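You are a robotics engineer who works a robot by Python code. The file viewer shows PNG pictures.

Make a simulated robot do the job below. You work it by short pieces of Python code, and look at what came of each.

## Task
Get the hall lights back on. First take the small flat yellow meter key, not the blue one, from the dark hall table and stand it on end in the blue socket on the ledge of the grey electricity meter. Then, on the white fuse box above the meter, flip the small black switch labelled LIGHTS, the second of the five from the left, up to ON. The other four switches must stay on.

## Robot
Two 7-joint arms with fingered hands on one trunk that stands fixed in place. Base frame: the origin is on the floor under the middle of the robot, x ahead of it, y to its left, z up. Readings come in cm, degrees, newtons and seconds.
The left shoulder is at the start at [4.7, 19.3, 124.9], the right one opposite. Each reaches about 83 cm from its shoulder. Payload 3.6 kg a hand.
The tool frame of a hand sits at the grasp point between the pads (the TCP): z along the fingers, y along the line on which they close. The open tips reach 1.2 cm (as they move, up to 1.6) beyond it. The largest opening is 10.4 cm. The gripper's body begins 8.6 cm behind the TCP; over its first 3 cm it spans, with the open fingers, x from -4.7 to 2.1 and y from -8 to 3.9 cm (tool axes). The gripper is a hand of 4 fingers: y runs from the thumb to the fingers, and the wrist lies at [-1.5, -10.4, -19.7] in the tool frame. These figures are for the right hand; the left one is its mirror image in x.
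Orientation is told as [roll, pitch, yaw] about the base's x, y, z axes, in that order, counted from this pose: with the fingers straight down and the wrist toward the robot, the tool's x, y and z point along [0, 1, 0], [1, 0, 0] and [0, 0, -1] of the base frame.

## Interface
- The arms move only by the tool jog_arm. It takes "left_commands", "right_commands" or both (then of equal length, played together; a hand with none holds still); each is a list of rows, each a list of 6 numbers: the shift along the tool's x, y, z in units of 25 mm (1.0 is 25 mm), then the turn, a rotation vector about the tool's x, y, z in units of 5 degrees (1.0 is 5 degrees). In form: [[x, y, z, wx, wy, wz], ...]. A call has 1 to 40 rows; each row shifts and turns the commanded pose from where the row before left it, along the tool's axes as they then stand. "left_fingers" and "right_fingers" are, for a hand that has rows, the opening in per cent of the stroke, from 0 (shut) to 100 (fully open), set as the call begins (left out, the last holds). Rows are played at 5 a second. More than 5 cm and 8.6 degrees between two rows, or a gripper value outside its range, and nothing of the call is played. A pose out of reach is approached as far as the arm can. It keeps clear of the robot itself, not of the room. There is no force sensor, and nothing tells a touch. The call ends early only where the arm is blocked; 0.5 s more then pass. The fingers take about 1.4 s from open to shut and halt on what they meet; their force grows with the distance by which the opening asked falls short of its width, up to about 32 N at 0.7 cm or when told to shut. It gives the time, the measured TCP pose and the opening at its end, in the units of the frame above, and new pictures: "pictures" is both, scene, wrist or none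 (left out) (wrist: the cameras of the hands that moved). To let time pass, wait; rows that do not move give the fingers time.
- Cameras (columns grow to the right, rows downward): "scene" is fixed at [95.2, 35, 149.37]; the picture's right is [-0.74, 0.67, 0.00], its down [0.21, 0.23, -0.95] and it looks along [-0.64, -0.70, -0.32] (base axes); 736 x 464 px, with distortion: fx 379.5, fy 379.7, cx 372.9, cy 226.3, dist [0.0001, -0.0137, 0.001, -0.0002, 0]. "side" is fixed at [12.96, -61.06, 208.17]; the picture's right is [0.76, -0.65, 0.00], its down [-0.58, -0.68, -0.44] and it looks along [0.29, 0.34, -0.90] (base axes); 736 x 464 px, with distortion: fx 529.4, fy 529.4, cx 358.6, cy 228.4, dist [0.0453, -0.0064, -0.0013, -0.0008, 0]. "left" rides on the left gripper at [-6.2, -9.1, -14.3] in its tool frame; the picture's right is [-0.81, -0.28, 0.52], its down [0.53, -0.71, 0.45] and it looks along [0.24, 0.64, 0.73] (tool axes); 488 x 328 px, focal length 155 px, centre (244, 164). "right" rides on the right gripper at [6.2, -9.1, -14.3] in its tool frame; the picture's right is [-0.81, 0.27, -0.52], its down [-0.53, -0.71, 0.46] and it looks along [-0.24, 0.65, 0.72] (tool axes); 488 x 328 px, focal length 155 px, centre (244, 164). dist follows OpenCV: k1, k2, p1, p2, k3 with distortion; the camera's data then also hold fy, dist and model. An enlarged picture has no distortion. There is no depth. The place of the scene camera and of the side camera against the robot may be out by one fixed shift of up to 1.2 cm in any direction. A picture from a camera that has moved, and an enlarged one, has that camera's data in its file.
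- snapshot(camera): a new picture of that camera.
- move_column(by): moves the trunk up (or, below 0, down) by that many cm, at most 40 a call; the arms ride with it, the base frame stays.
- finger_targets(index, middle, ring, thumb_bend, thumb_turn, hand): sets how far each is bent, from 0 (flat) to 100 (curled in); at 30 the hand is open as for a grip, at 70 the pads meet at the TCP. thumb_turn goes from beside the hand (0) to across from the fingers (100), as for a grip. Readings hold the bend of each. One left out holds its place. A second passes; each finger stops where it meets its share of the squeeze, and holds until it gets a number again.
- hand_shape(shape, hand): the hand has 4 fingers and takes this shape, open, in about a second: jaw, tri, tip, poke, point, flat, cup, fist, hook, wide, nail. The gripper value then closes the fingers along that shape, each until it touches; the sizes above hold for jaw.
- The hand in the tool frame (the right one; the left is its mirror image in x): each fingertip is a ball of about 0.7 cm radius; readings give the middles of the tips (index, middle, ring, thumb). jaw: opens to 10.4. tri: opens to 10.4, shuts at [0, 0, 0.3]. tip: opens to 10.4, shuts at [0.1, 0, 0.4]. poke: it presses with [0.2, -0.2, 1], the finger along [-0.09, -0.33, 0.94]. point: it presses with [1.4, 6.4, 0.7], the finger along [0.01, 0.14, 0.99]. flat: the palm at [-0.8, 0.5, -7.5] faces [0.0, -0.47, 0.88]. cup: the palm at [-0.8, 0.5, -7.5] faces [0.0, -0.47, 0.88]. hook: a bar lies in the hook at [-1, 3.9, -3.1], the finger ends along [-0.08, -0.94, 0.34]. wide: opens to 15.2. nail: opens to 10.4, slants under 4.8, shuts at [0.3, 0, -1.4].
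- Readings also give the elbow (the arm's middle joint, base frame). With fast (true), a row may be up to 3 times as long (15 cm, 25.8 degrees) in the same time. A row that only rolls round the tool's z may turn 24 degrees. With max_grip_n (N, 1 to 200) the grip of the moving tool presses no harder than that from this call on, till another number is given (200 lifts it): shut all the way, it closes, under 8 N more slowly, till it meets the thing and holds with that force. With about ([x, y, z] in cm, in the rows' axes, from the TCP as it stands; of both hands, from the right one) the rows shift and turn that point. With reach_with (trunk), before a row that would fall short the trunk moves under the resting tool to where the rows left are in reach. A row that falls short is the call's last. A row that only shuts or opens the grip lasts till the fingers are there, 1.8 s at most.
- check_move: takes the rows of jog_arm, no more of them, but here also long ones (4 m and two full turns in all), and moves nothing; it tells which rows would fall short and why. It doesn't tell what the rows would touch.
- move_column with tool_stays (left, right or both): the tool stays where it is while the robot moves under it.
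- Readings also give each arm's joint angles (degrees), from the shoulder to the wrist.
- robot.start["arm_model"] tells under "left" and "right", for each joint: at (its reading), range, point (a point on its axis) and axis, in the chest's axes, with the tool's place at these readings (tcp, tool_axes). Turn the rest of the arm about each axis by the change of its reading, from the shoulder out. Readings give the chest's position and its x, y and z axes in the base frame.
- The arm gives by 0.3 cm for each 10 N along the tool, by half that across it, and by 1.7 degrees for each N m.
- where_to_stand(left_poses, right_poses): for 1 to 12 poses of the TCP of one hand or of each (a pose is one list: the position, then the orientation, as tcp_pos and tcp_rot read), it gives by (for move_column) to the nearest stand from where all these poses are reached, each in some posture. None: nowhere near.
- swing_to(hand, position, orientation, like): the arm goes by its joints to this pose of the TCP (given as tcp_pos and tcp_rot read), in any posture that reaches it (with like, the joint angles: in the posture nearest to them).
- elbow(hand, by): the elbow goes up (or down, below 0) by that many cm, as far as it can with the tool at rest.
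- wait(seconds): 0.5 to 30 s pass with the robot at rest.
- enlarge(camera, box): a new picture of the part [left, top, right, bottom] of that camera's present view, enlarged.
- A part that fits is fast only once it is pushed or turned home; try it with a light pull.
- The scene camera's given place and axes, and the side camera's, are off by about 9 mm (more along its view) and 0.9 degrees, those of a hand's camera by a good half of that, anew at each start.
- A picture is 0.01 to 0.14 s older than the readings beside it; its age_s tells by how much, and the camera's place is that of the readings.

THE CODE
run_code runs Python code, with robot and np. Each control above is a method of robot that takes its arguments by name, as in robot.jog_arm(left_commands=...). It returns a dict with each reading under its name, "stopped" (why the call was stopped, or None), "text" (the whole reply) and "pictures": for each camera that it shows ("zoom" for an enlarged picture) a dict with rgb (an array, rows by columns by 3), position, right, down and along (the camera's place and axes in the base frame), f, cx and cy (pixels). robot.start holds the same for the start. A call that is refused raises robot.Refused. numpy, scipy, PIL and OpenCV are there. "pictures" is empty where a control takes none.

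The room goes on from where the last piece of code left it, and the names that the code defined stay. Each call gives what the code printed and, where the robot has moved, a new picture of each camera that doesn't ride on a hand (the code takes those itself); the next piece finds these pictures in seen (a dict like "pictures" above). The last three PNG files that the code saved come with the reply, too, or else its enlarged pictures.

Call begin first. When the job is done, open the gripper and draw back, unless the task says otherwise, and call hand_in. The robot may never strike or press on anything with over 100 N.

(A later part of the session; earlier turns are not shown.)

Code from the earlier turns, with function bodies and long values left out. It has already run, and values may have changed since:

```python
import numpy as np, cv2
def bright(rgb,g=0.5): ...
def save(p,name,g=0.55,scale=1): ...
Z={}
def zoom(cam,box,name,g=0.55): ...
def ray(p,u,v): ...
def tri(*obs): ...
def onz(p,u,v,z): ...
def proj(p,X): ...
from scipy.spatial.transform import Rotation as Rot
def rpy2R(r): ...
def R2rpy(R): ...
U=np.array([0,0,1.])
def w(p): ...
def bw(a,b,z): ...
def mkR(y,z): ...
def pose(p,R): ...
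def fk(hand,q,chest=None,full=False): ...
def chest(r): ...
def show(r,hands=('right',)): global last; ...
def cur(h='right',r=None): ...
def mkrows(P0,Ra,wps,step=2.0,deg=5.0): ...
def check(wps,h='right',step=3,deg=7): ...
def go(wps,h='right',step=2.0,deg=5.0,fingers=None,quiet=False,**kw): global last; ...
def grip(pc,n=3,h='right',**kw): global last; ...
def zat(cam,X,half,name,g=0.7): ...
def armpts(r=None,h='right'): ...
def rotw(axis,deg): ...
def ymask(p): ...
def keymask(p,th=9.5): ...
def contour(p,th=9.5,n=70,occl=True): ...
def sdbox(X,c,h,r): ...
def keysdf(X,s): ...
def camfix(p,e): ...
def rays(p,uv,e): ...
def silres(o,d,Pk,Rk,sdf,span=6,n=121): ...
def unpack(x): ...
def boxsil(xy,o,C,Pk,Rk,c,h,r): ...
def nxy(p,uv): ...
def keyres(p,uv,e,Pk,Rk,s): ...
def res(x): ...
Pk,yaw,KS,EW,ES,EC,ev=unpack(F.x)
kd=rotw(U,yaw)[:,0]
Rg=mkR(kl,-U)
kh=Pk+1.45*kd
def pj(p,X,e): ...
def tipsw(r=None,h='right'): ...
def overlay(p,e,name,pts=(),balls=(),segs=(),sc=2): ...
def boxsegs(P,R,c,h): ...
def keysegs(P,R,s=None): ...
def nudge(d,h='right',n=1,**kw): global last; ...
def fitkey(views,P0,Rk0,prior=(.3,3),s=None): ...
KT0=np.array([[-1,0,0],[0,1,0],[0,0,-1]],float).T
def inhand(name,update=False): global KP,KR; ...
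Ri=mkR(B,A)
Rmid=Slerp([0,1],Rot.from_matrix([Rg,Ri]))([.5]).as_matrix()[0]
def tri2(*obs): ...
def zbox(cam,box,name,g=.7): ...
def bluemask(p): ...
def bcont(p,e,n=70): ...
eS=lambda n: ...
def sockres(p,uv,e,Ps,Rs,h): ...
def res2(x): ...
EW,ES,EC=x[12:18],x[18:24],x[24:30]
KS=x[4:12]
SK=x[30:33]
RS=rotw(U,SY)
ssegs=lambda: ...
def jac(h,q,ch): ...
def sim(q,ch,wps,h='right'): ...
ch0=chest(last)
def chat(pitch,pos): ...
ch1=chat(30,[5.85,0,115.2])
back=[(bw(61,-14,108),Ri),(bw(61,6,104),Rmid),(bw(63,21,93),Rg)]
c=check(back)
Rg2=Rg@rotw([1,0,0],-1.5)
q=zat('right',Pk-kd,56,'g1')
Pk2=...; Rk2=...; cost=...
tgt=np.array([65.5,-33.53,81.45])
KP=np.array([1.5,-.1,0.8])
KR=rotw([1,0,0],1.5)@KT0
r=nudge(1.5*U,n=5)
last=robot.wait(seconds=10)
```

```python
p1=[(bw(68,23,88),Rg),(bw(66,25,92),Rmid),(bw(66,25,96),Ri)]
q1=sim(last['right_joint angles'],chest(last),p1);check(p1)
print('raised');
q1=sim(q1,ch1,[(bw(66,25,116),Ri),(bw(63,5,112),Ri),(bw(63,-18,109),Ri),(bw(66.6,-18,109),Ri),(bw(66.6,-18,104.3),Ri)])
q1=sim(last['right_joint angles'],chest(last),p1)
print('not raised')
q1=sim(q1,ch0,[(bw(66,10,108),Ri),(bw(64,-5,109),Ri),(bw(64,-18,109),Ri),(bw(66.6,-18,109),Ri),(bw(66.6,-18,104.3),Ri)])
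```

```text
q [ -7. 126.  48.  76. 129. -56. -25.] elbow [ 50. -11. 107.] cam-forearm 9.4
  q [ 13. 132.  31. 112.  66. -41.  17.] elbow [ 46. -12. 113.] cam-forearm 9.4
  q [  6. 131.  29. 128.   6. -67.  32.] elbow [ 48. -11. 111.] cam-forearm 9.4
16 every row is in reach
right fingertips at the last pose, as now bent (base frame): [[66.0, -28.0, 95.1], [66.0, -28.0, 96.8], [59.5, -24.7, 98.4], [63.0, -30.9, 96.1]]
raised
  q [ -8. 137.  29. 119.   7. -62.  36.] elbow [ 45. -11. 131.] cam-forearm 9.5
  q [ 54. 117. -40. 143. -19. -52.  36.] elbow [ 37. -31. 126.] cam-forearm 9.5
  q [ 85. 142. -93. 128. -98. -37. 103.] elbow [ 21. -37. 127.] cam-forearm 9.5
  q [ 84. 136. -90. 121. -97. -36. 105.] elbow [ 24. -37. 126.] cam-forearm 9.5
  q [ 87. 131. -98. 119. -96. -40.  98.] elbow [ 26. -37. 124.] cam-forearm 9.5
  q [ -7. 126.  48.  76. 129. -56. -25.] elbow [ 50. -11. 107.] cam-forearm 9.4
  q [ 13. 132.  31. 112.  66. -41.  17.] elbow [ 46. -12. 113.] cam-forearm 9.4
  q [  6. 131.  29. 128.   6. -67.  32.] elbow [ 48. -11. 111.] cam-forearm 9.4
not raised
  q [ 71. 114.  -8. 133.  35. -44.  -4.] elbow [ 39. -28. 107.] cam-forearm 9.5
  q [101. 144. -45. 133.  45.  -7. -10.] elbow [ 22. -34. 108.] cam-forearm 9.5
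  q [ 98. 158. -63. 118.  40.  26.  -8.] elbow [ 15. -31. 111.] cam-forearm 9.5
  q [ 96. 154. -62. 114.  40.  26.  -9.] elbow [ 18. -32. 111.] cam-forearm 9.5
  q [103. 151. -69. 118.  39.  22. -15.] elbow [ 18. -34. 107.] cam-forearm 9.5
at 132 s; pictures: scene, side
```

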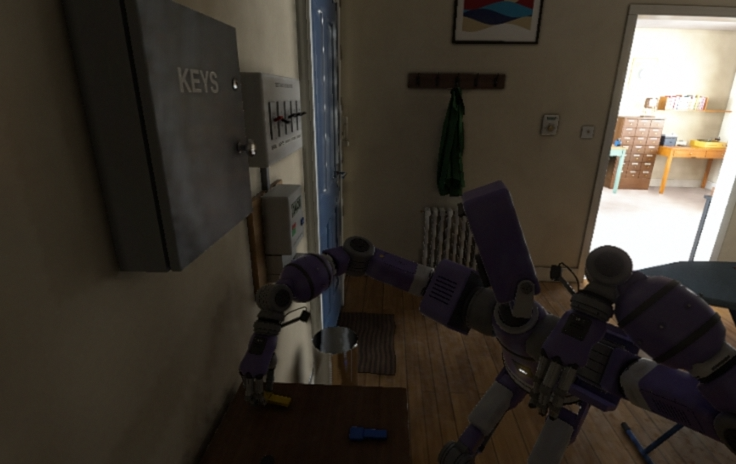

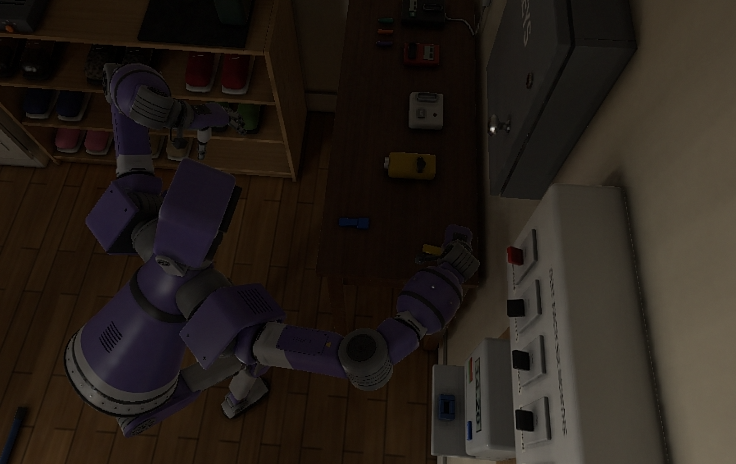

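```python
go(p1,step=1.5,deg=4);armpts();print(last['right_fingertips'])
inhand('h1')
P,R=cur();q=zat('side',P+R@[1.5,0,0]+np.array([0,0,1.5]),36,'h3');q=zat('scene',P+R@[2,0,0]+np.array([0,0,1.5]),42,'h4')
```

```text
t 138.0 stopped: None
right pos [64.45, -29.01, 96.0] wall [66.09 25.06 96.  ] rot [-90.2, 0.2, 45.1] w 2.75 q [7.0, 132.6, 27.3, 127.6, 6.2, -66.3, 33.9] elbow(w) [ 47.58 -10.74 111.33]
chest [10.06, -0.01, 95.69] 40.9 [-17.5, 36.1]
  err [ 0.1  -0.02  0.  ] [-0.28 -0.    0.1 ]
arm pts wall frame [[21.8, -5.4, 94.4], [47.6, -10.8, 111.3], [49.0, -2.0, 107.5], [46.3, 14.6, 97.4]]
[[0.75, 1.8, 0.38], [-0.81, 1.8, 0.31], [-2.48, -0.39, -6.54], [-0.03, -2.45, 0.3]]
in hand [ 5.93 -5.1  -7.07] [ 47.31 -17.11  30.69] tip [10.09 -3.42 -4.8 ] 98.5 90
at 138 s; pictures: scene, side, h1.png, h3.png, h4.png
```

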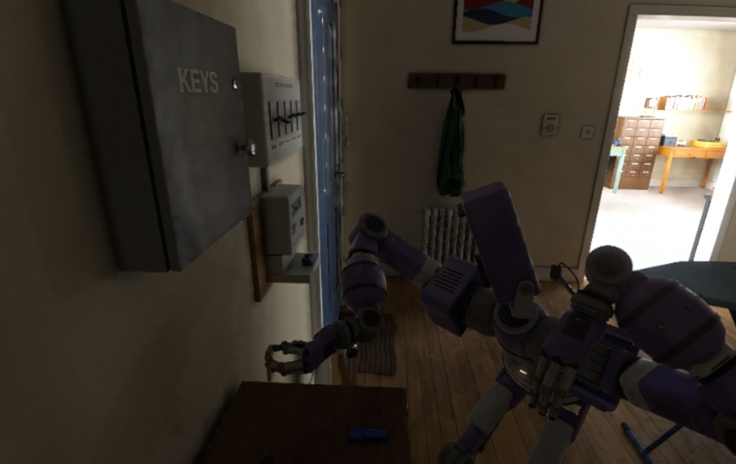

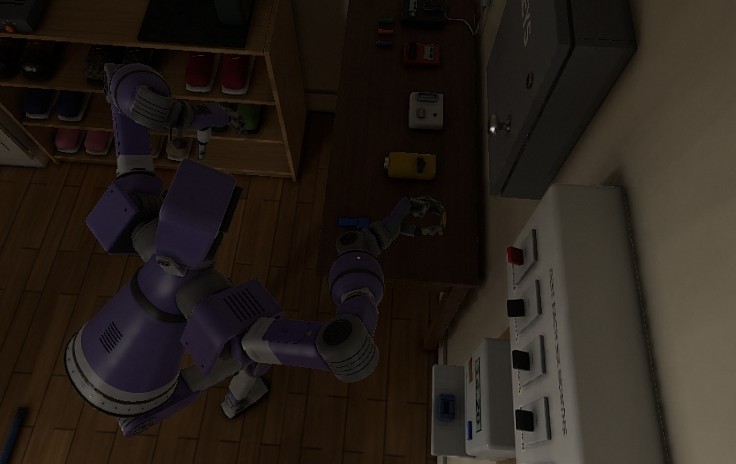

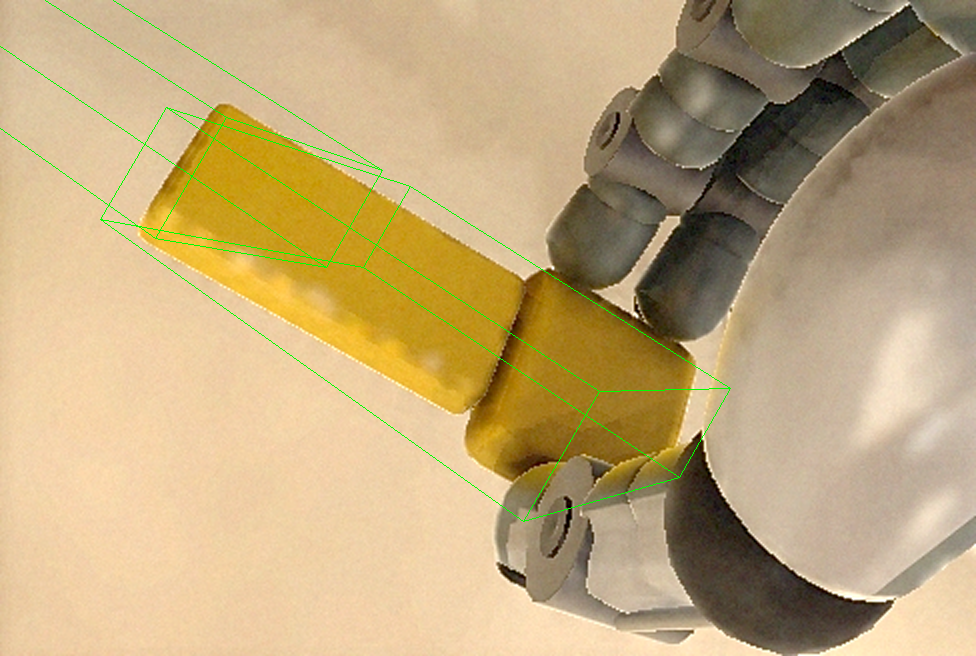

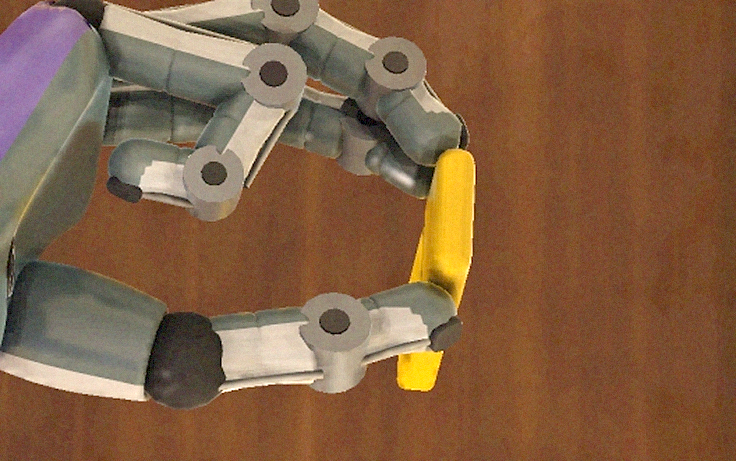

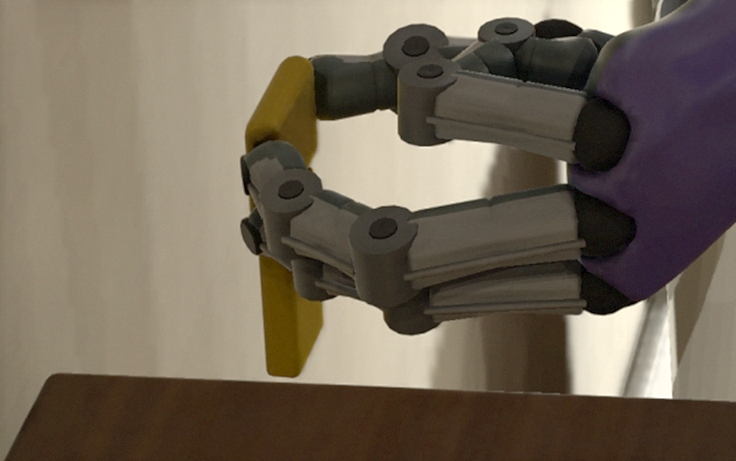

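```python
def keymask2(p):
    r,g,b=ymask(p)
    m=(((r+g)/2-2.6*b>9.5*(1 if p['f']<2000 else .7))&(g>0.52*r)&(b<0.33*g)).astype(np.uint8)
    m=cv2.morphologyEx(m,cv2.MORPH_OPEN,np.ones((5,5),np.uint8))
    return cv2.morphologyEx(m,cv2.MORPH_CLOSE,np.ones((5,5),np.uint8))
def kcont(p,e,Pq,Rq,n=90,tol=0.3):
    m=keymask2(p)
    cs,_=cv2.findContours(m,cv2.RETR_EXTERNAL,cv2.CHAIN_APPROX_NONE)
    cs=[x[:,0] for x in cs if cv2.contourArea(x)>150]
    if not cs: return np.zeros((0,2))
    c=np.vstack(cs).astype(float);H,Wd=m.shape
    c=c[(c[:,0]>2)&(c[:,0]<Wd-3)&(c[:,1]>2)&(c[:,1]<H-3)]
    c=c[np.abs(keyres(p,c,e,Pq,Rq,KS))<tol]
    for X in tipsw():
        uv,z=pj(p,X,e);c=c[np.linalg.norm(c-uv[0],axis=1)>1.05*p['f']/z[0]]
    return c[np.linspace(0,len(c)-1,min(n,len(c))).astype(int)] if len(c) else c
def key3(tag,update=True,cams=('right','side','scene')):
    global KP,KR
    P,R=cur();Pq,Rq=P+R@KP,R@KR;E={'right':EW,'side':ES,'scene':EC};ps={}
    for cam in cams:
        p0=robot.snapshot(camera=cam)['pictures'][cam];uv,_=pj(p0,Pq-Rq[:,0]*1.5,E[cam]);hw={'right':60,'side':36,'scene':42}[cam];hh=hw*.63
        H,Wd=p0['rgb'].shape[:2];u=np.clip(uv[0,0],hw,Wd-hw);v=np.clip(uv[0,1],hh,H-hh)
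        ps[cam]=robot.enlarge(camera=cam,box=[int(u-hw),int(v-hh),int(u+hw),int(v+hh)])['pictures']['zoom'];Z[tag+cam]=ps[cam]
    Pi,Rin=Pq,Rq
    for tol in (.45,.2):
        views=[(ps[c],kcont(ps[c],E[c],Pq,Rq,tol=tol),E[c]) for c in cams];views=[v for v in views if len(v[1])>3]
        Pq,Rq,cost=fitkey(views,Pi,Rin)
    kp=R.T@(Pq-P);kr=R.T@Rq;tip=Pq-KS[0]*Rq[:,0]
    print('in hand',kp,np.degrees(Rot.from_matrix(kr@KT0.T).as_rotvec()),'tip(tool)',kp+kr@[-KS[0],0,0],'cost',round(cost,1),[len(v[1]) for v in views])
    print('tip vs socket',RS.T@(tip-SK),'key axis',RS.T@Rq[:,0],'width axis',RS.T@Rq[:,1])
    for c in cams:
        overlay(ps[c],E[c],tag+c,segs=keysegs(Pq,Rq)+ssegs(),sc=2 if c=='right' else 1.5)
    if update:KP,KR=kp,kr
    return Pq,Rq
KP=np.array([1.3,-.2,.95]);KR=rotw([1,0,0],1.5)@KT0
_=key3('a')
```

```text
in hand [ 1.61 -0.38  0.98] [ 1.7  -1.4   0.58] tip(tool) [ 6.64 -0.33  1.11] cost 116.9 [90, 90, 90]
tip vs socket [  0.12  42.67 -11.13] key axis [-0.03 -0.01  1.  ] width axis [0.04 1.   0.01]
at 138 s; pictures: aright.png, aside.png, ascene.png
```

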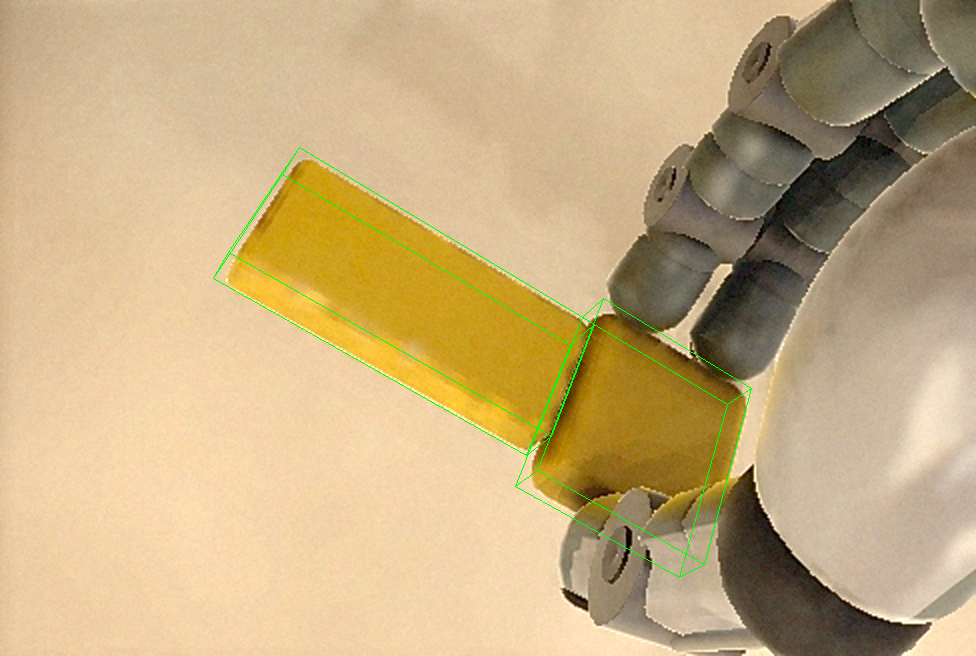

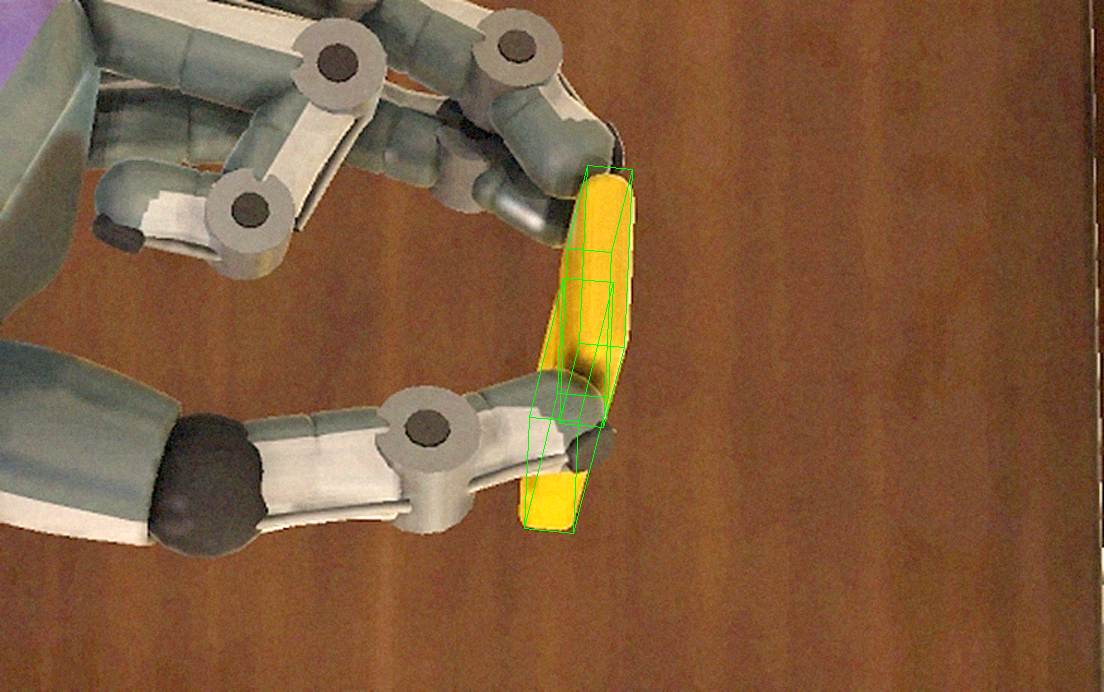

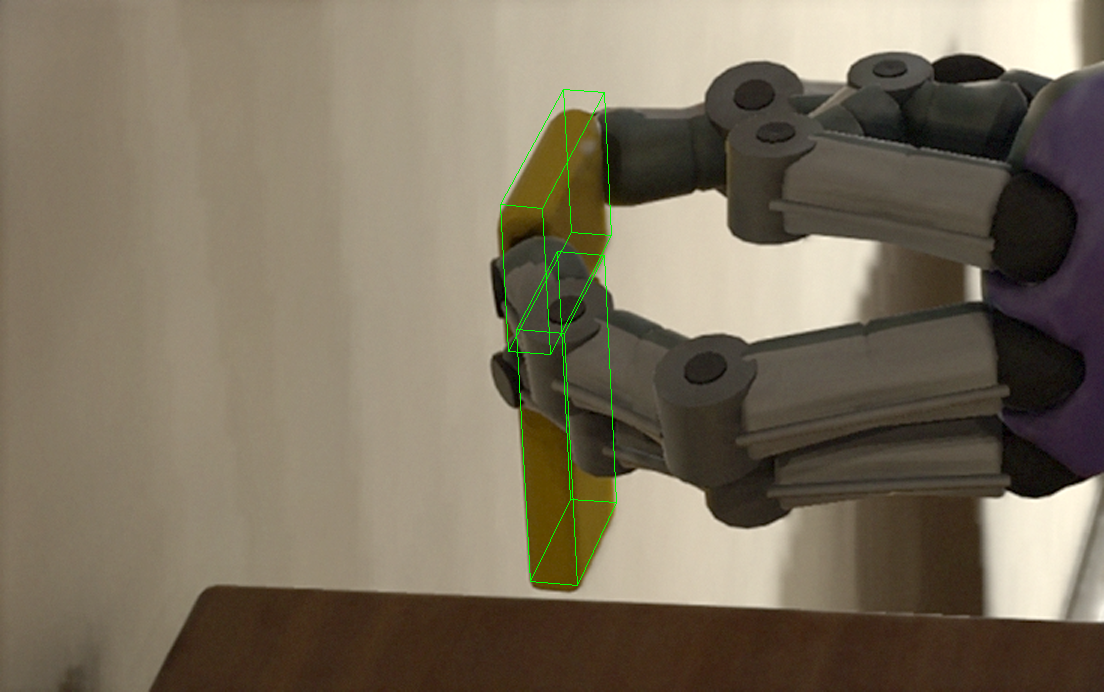

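```python
r=robot.move_column(by=15);show(r,('left','right'));armpts();print(r['right_fingertips'])
p2=[(bw(66,8,111),Ri),(bw(65.5,-5,110),Ri),(bw(65,-17.6,109.5),Ri)]
q1=sim(last['right_joint angles'],chest(last),p2+[(bw(66.4,-17.6,104.3),Ri)]);check(p2+[(bw(66.4,-17.6,104.3),Ri)])
```

```text
t 140.4 stopped: None
left pos [35.9, 17.98, 116.85] wall [ 12.67  38.1  116.85] rot [0.3, 0.6, 0.0] w 10.39 q [151.1, 54.6, -55.4, 126.3, 103.3, -115.2, 73.0] elbow(w) [-12.71  48.49 120.37]
right pos [64.46, -29.07, 110.87] wall [ 66.14  25.02 110.87] rot [-90.2, 0.2, 45.0] w 2.64 q [-9.5, 131.1, 36.2, 120.1, 6.4, -63.3, 28.5] elbow(w) [ 46.85 -11.68 124.07]
chest [6.65, -0.16, 110.62] 33.0 [-32.5, 21.1]
arm pts wall frame [[19.6, -7.8, 109.5], [47.1, -12.0, 124.0], [48.7, -3.0, 121.0], [46.5, 14.5, 112.5]]
[[0.84, 1.86, 0.36], [-0.91, 1.78, 0.38], [-2.48, -0.39, -6.54], [-0.14, -2.35, 0.3]]
  q [ 20.  73.  30. 137.  18. -53. -29.] elbow [ 41. -29. 101.] cam-forearm 9.4
  q [ -4.  50.  68. 137.  53. -41. -67.] elbow [ 30. -33.  94.] cam-forearm 9.3
  q [ -14.   38.   87.  126.   95.  -40. -106.] elbow [ 23. -35.  94.] cam-forearm 9.3
  q [ -11.   34.   78.  123.   97.  -37. -117.] elbow [ 22. -33.  92.] cam-forearm 9.3
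18 every row is in reach
right fingertips at the last pose, as now bent (base frame): [[36.1, -58.5, 103.6], [36.1, -58.5, 105.4], [29.7, -55.2, 107.0], [33.1, -61.4, 104.6]]
at 140 s; pictures: scene, side
```

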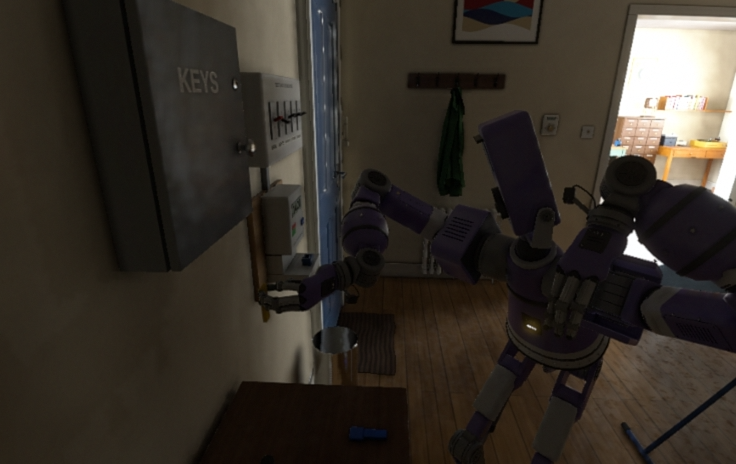

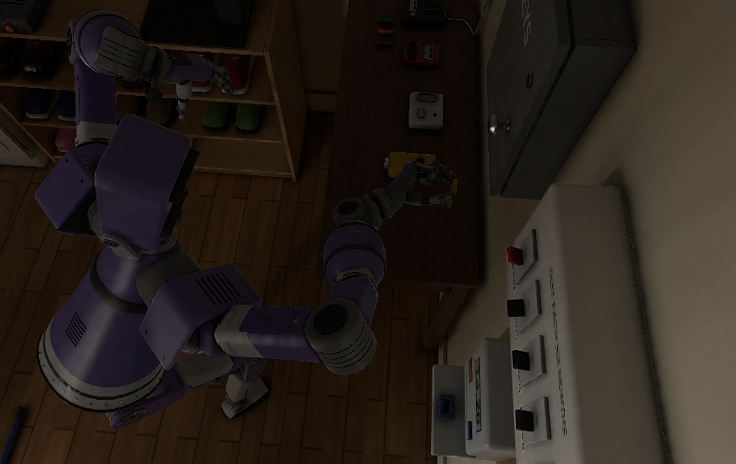

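```python
go(p2,step=1.6);armpts();print(last['right_fingertips'])
_=key3('a')
```

```text
t 146.5 stopped: None
right pos [33.44, -58.43, 109.83] wall [ 64.96 -17.67 109.83] rot [-90.0, 0.2, 45.2] w 0.01 q [-12.7, 38.4, 87.1, 124.8, 94.8, -41.8, -106.6] elbow(w) [ 23.6  -34.39  93.57]
chest [6.66, -0.16, 110.62] 33.0 [-32.5, 21.1]
  err [-0.08 -0.02  0.33] [-0.14  0.14  0.2 ]
arm pts wall frame [[19.6, -7.8, 109.5], [23.6, -34.5, 93.6], [31.7, -34.1, 98.8], [45.5, -28.2, 111.4]]
[[0.77, 0.15, 0.34], [-0.83, 0.15, 0.3], [-2.57, -0.71, -5.75], [0.05, -0.51, 0.27]]
in hand [ 1.61 -0.38  0.98] [ 1.7  -1.4   0.58] tip(tool) [ 6.64 -0.33  1.11] cost 0.0 []
tip vs socket [-1.38 -0.05  2.7 ] key axis [-0.02 -0.01  1.  ] width axis [0.03 1.   0.01]
at 146 s; pictures: scene, side, aright.png, aside.png, ascene.png
```

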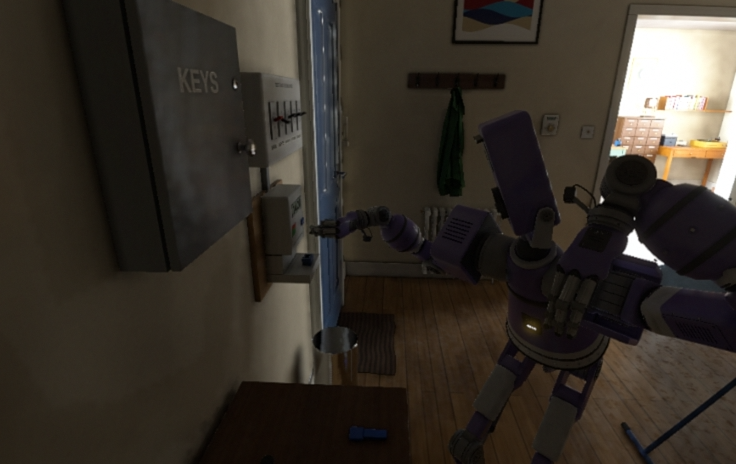

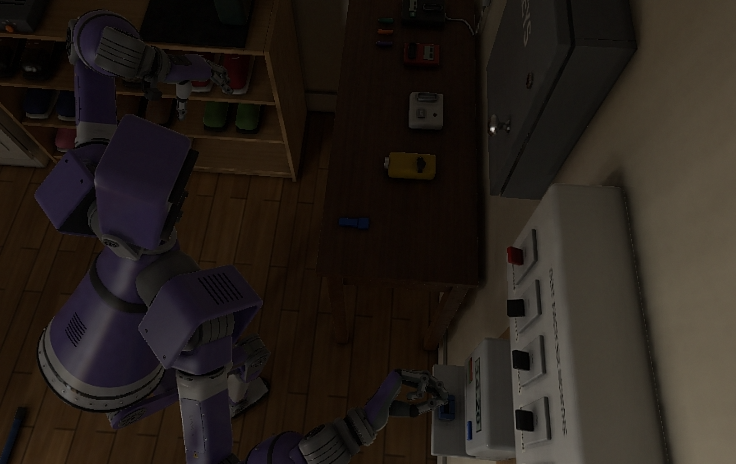

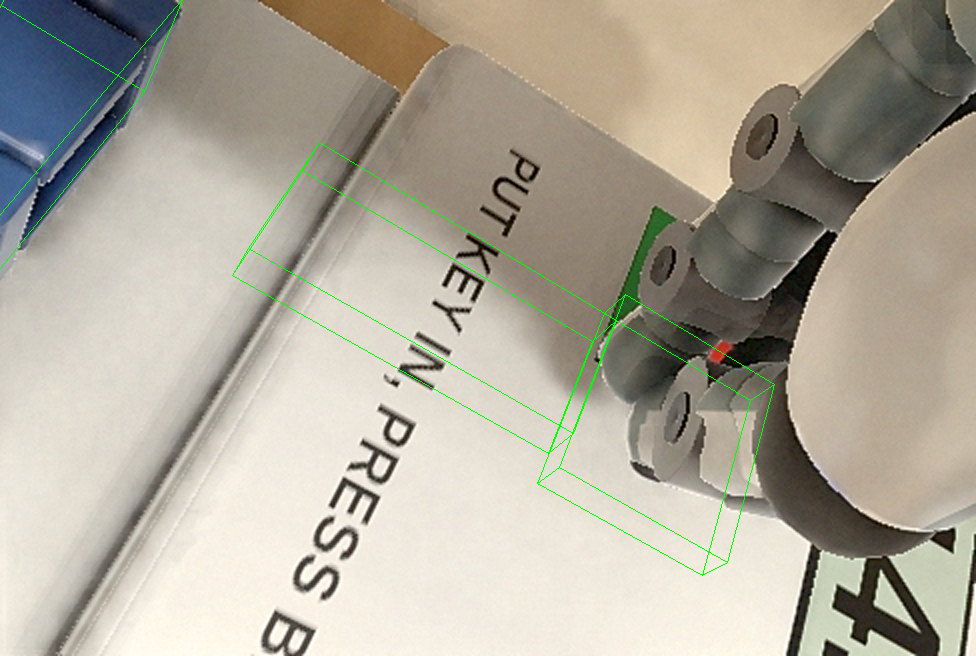

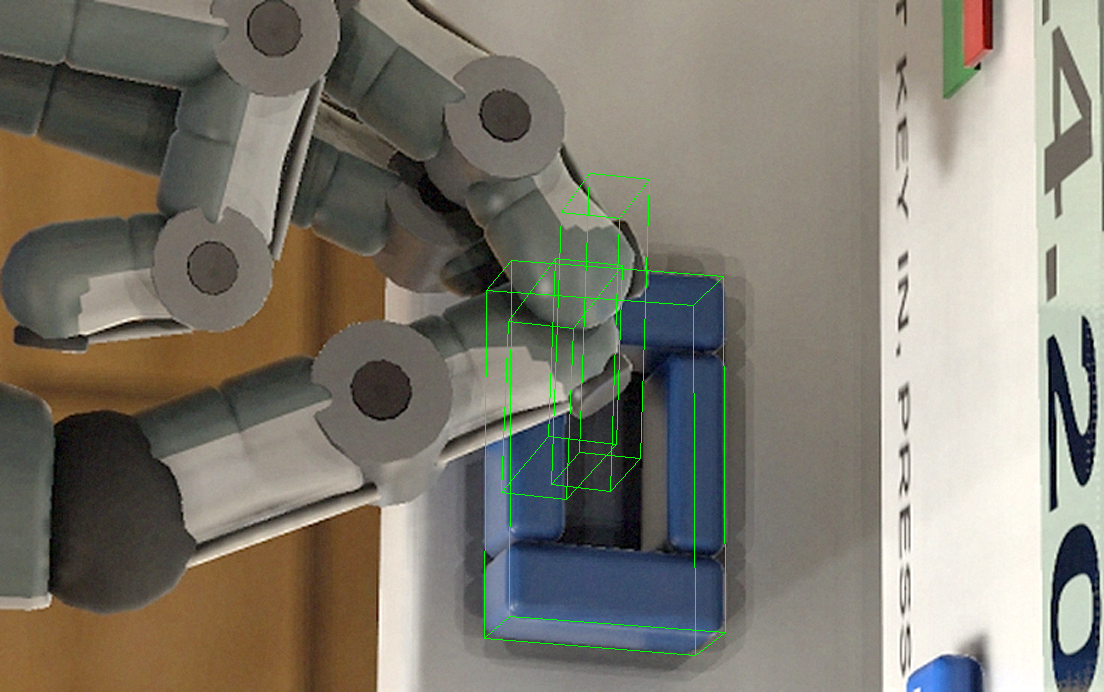

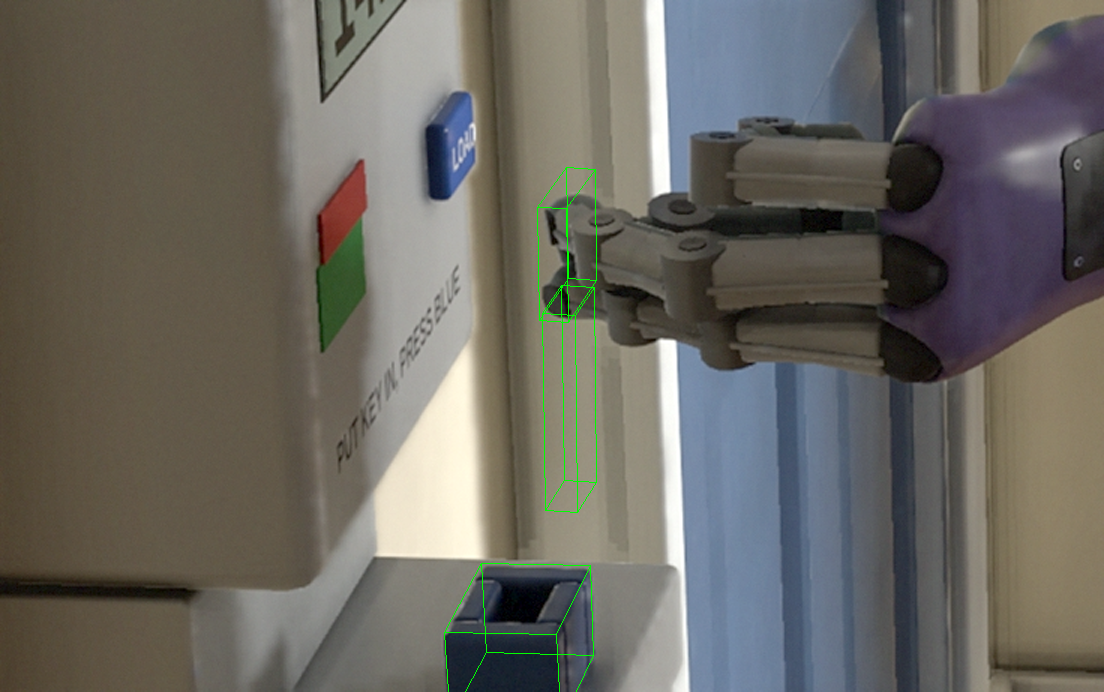

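```python
for cam in ('side','scene','right','left'):
    p=robot.snapshot(camera=cam)['pictures'][cam];Z['f'+cam]=p
    if cam!='left':save(p,'f'+cam+'.png',0.5,2)
```

```text
at 146 s; pictures: fside.png, fscene.png, fright.png
```

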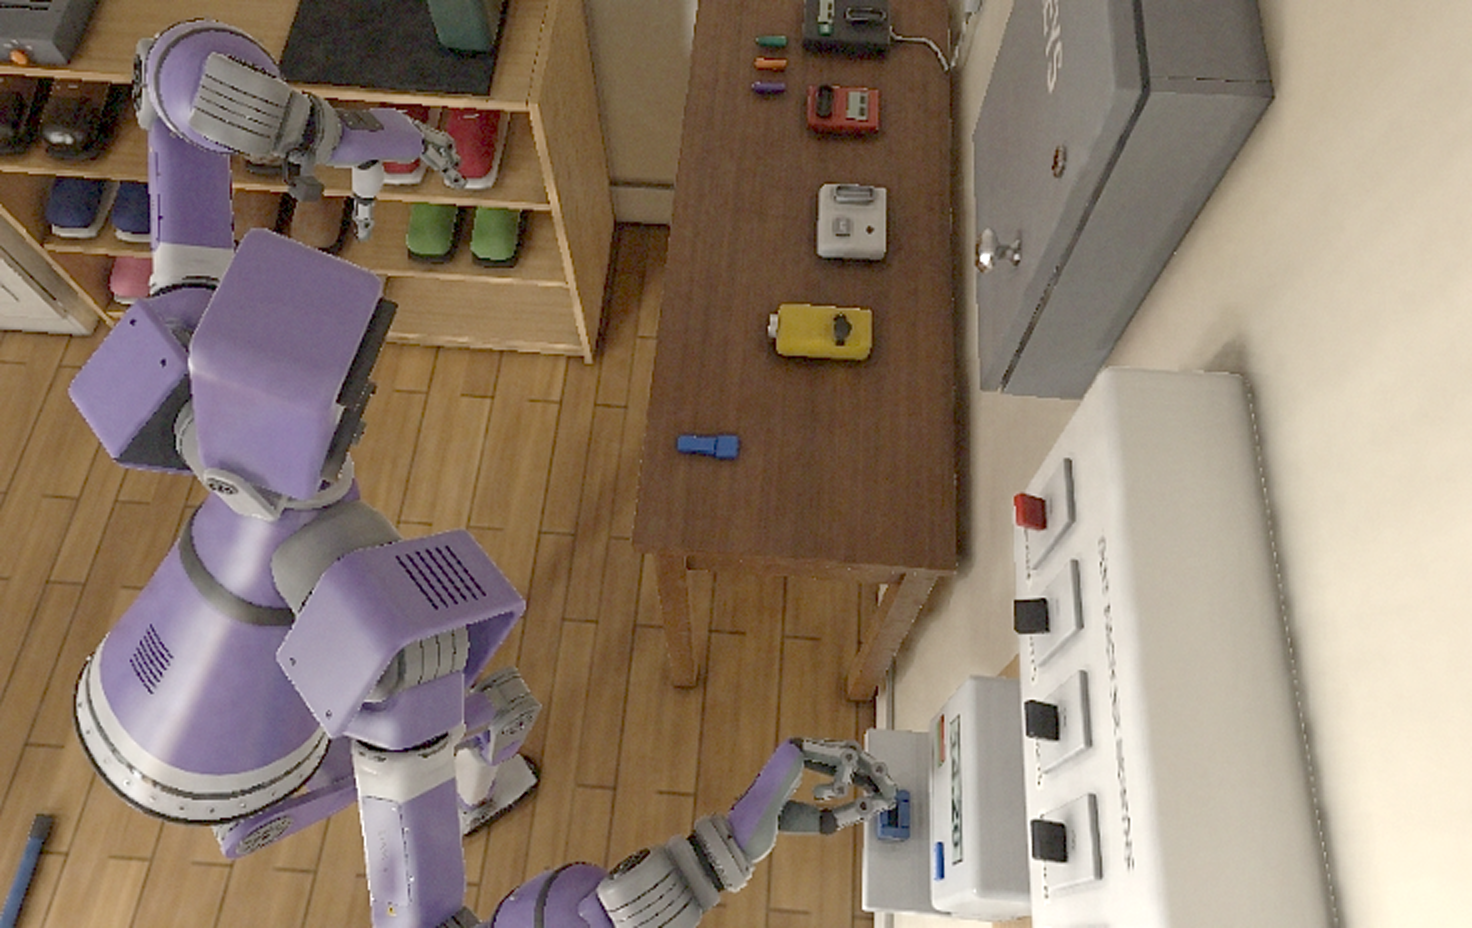

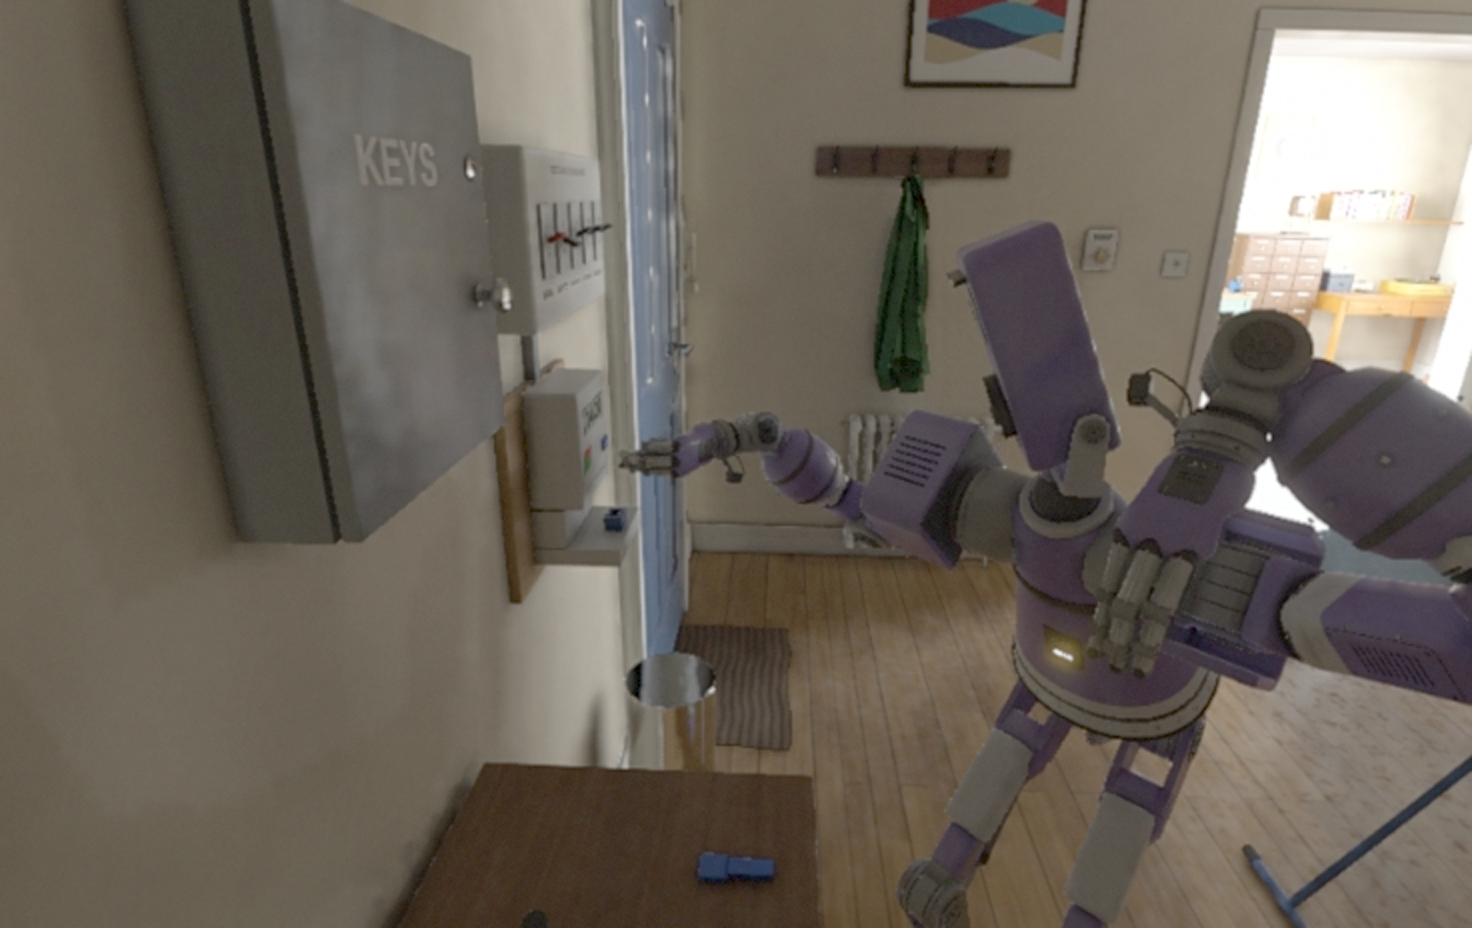

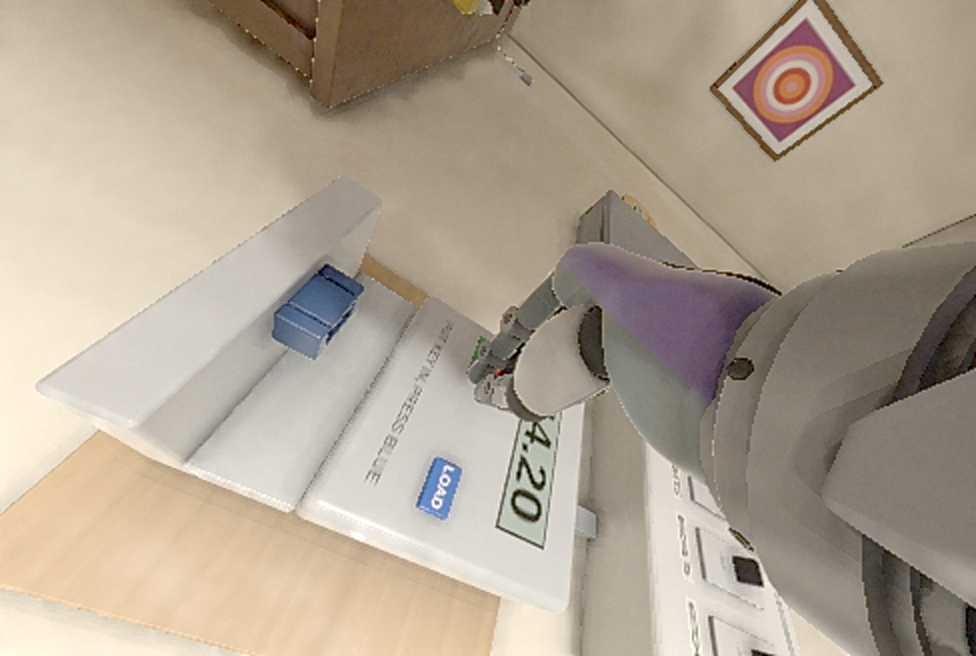

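```python
save(Z['fleft'],'fleft.png',0.55,2.5)
p3=[(bw(58,-14,109),Ri),(bw(56,-5,106),Rmid),(bw(54,0,100),mkR(bw(.5,.85,0),-U))]
sim(last['right_joint angles'],chest(last),p3);c=check(p3)
if 'every row is in reach' in c['text']:
    go(p3,fingers=100);armpts()
    p=robot.snapshot(camera='right')['pictures']['right'];Z['fright']=p;save(p,'fright.png',0.55,2.5)
```

```text
q [-15.  28.  89. 142.  88. -41. -96.] elbow [ 18. -34.  92.] cam-forearm 9.5
  q [-29.  61. 101. 140.  85. -71. -32.] elbow [ 32. -36. 104.] cam-forearm 8.6
  q [-36.  75.  94. 127.  95. -77.   9.] elbow [ 38. -33. 108.] cam-forearm 8.6
18 right hand would fall short: row 5 (row 5: joint 4 at its end (1 is at the shoulder); short by 0.9 cm and 3.0 degrees; another posture of the arm reaches the last pose; with reach_with the robot looks for a place from which the rows are in reach)
right fingertips at the last pose, as now bent (base frame): [[38.3, -37.4, 99.5], [38.7, -38.9, 99.6], [38.3, -40.8, 105.7], [37.8, -38.3, 99.7]]
at 146 s; pictures: scene, side, fleft.png
```

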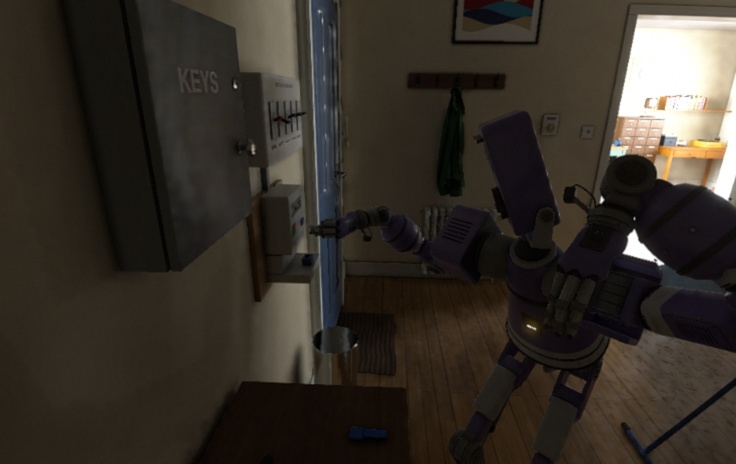

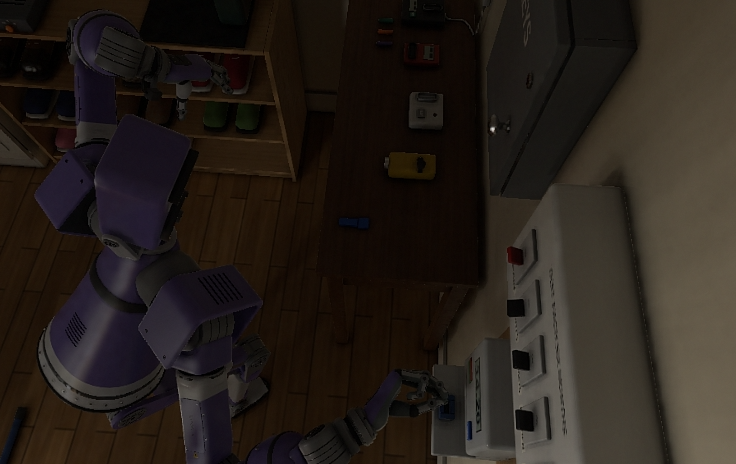

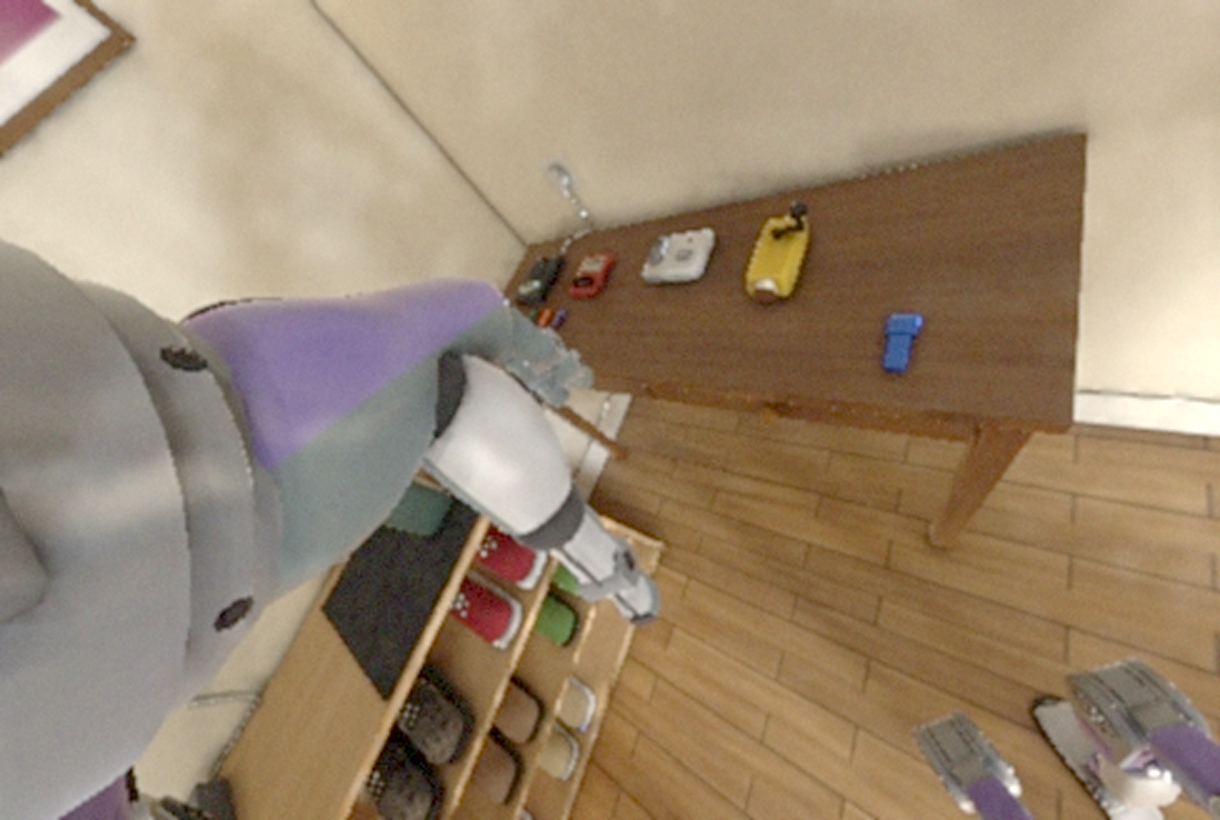

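```python
p3=[(bw(61,-16,109),Ri),(bw(60,-8,106),Rmid),(bw(55,-4,100),mkR(bw(.5,.85,0),-U))]
sim(last['right_joint angles'],chest(last),p3);c=check(p3)
if 'every row is in reach' in c['text']:
    go(p3,fingers=60);armpts()
    p=robot.snapshot(camera='right')['pictures']['right'];Z['fright']=p;save(p,'fright.png',0.55,2.5)
```

```text
q [ -14.   32.   88.  135.   92.  -41. -102.] elbow [ 20. -34.  92.] cam-forearm 9.5
  q [-30.  60. 100. 131.  88. -68. -43.] elbow [ 31. -36. 104.] cam-forearm 8.4
  q [-36.  70.  96. 124.  99. -78.   0.] elbow [ 36. -35. 107.] cam-forearm 8.4
17 every row is in reach
right fingertips at the last pose, as now bent (base frame): [[36.2, -40.9, 99.6], [36.6, -42.5, 99.6], [36.2, -44.4, 105.7], [35.7, -41.9, 99.8]]
t 151.8 stopped: None
right pos [36.16, -41.7, 99.98] wall [55.06 -3.92 99.98] rot [0.4, -0.1, 14.8] w 6.1 q [-36.7, 70.3, 97.6, 122.4, 99.6, -78.8, -0.1] elbow(w) [ 35.89 -34.46 106.49]
chest [6.72, 0.04, 109.96] 33.3 [-32.5, 21.1]
  err [ 0.1   0.02 -0.02] [0.41 0.   0.27]
arm pts wall frame [[19.5, -7.7, 108.9], [35.7, -34.4, 106.6], [42.3, -28.9, 111.0], [51.3, -13.8, 119.5]]
at 152 s; pictures: scene, side, fright.png
```

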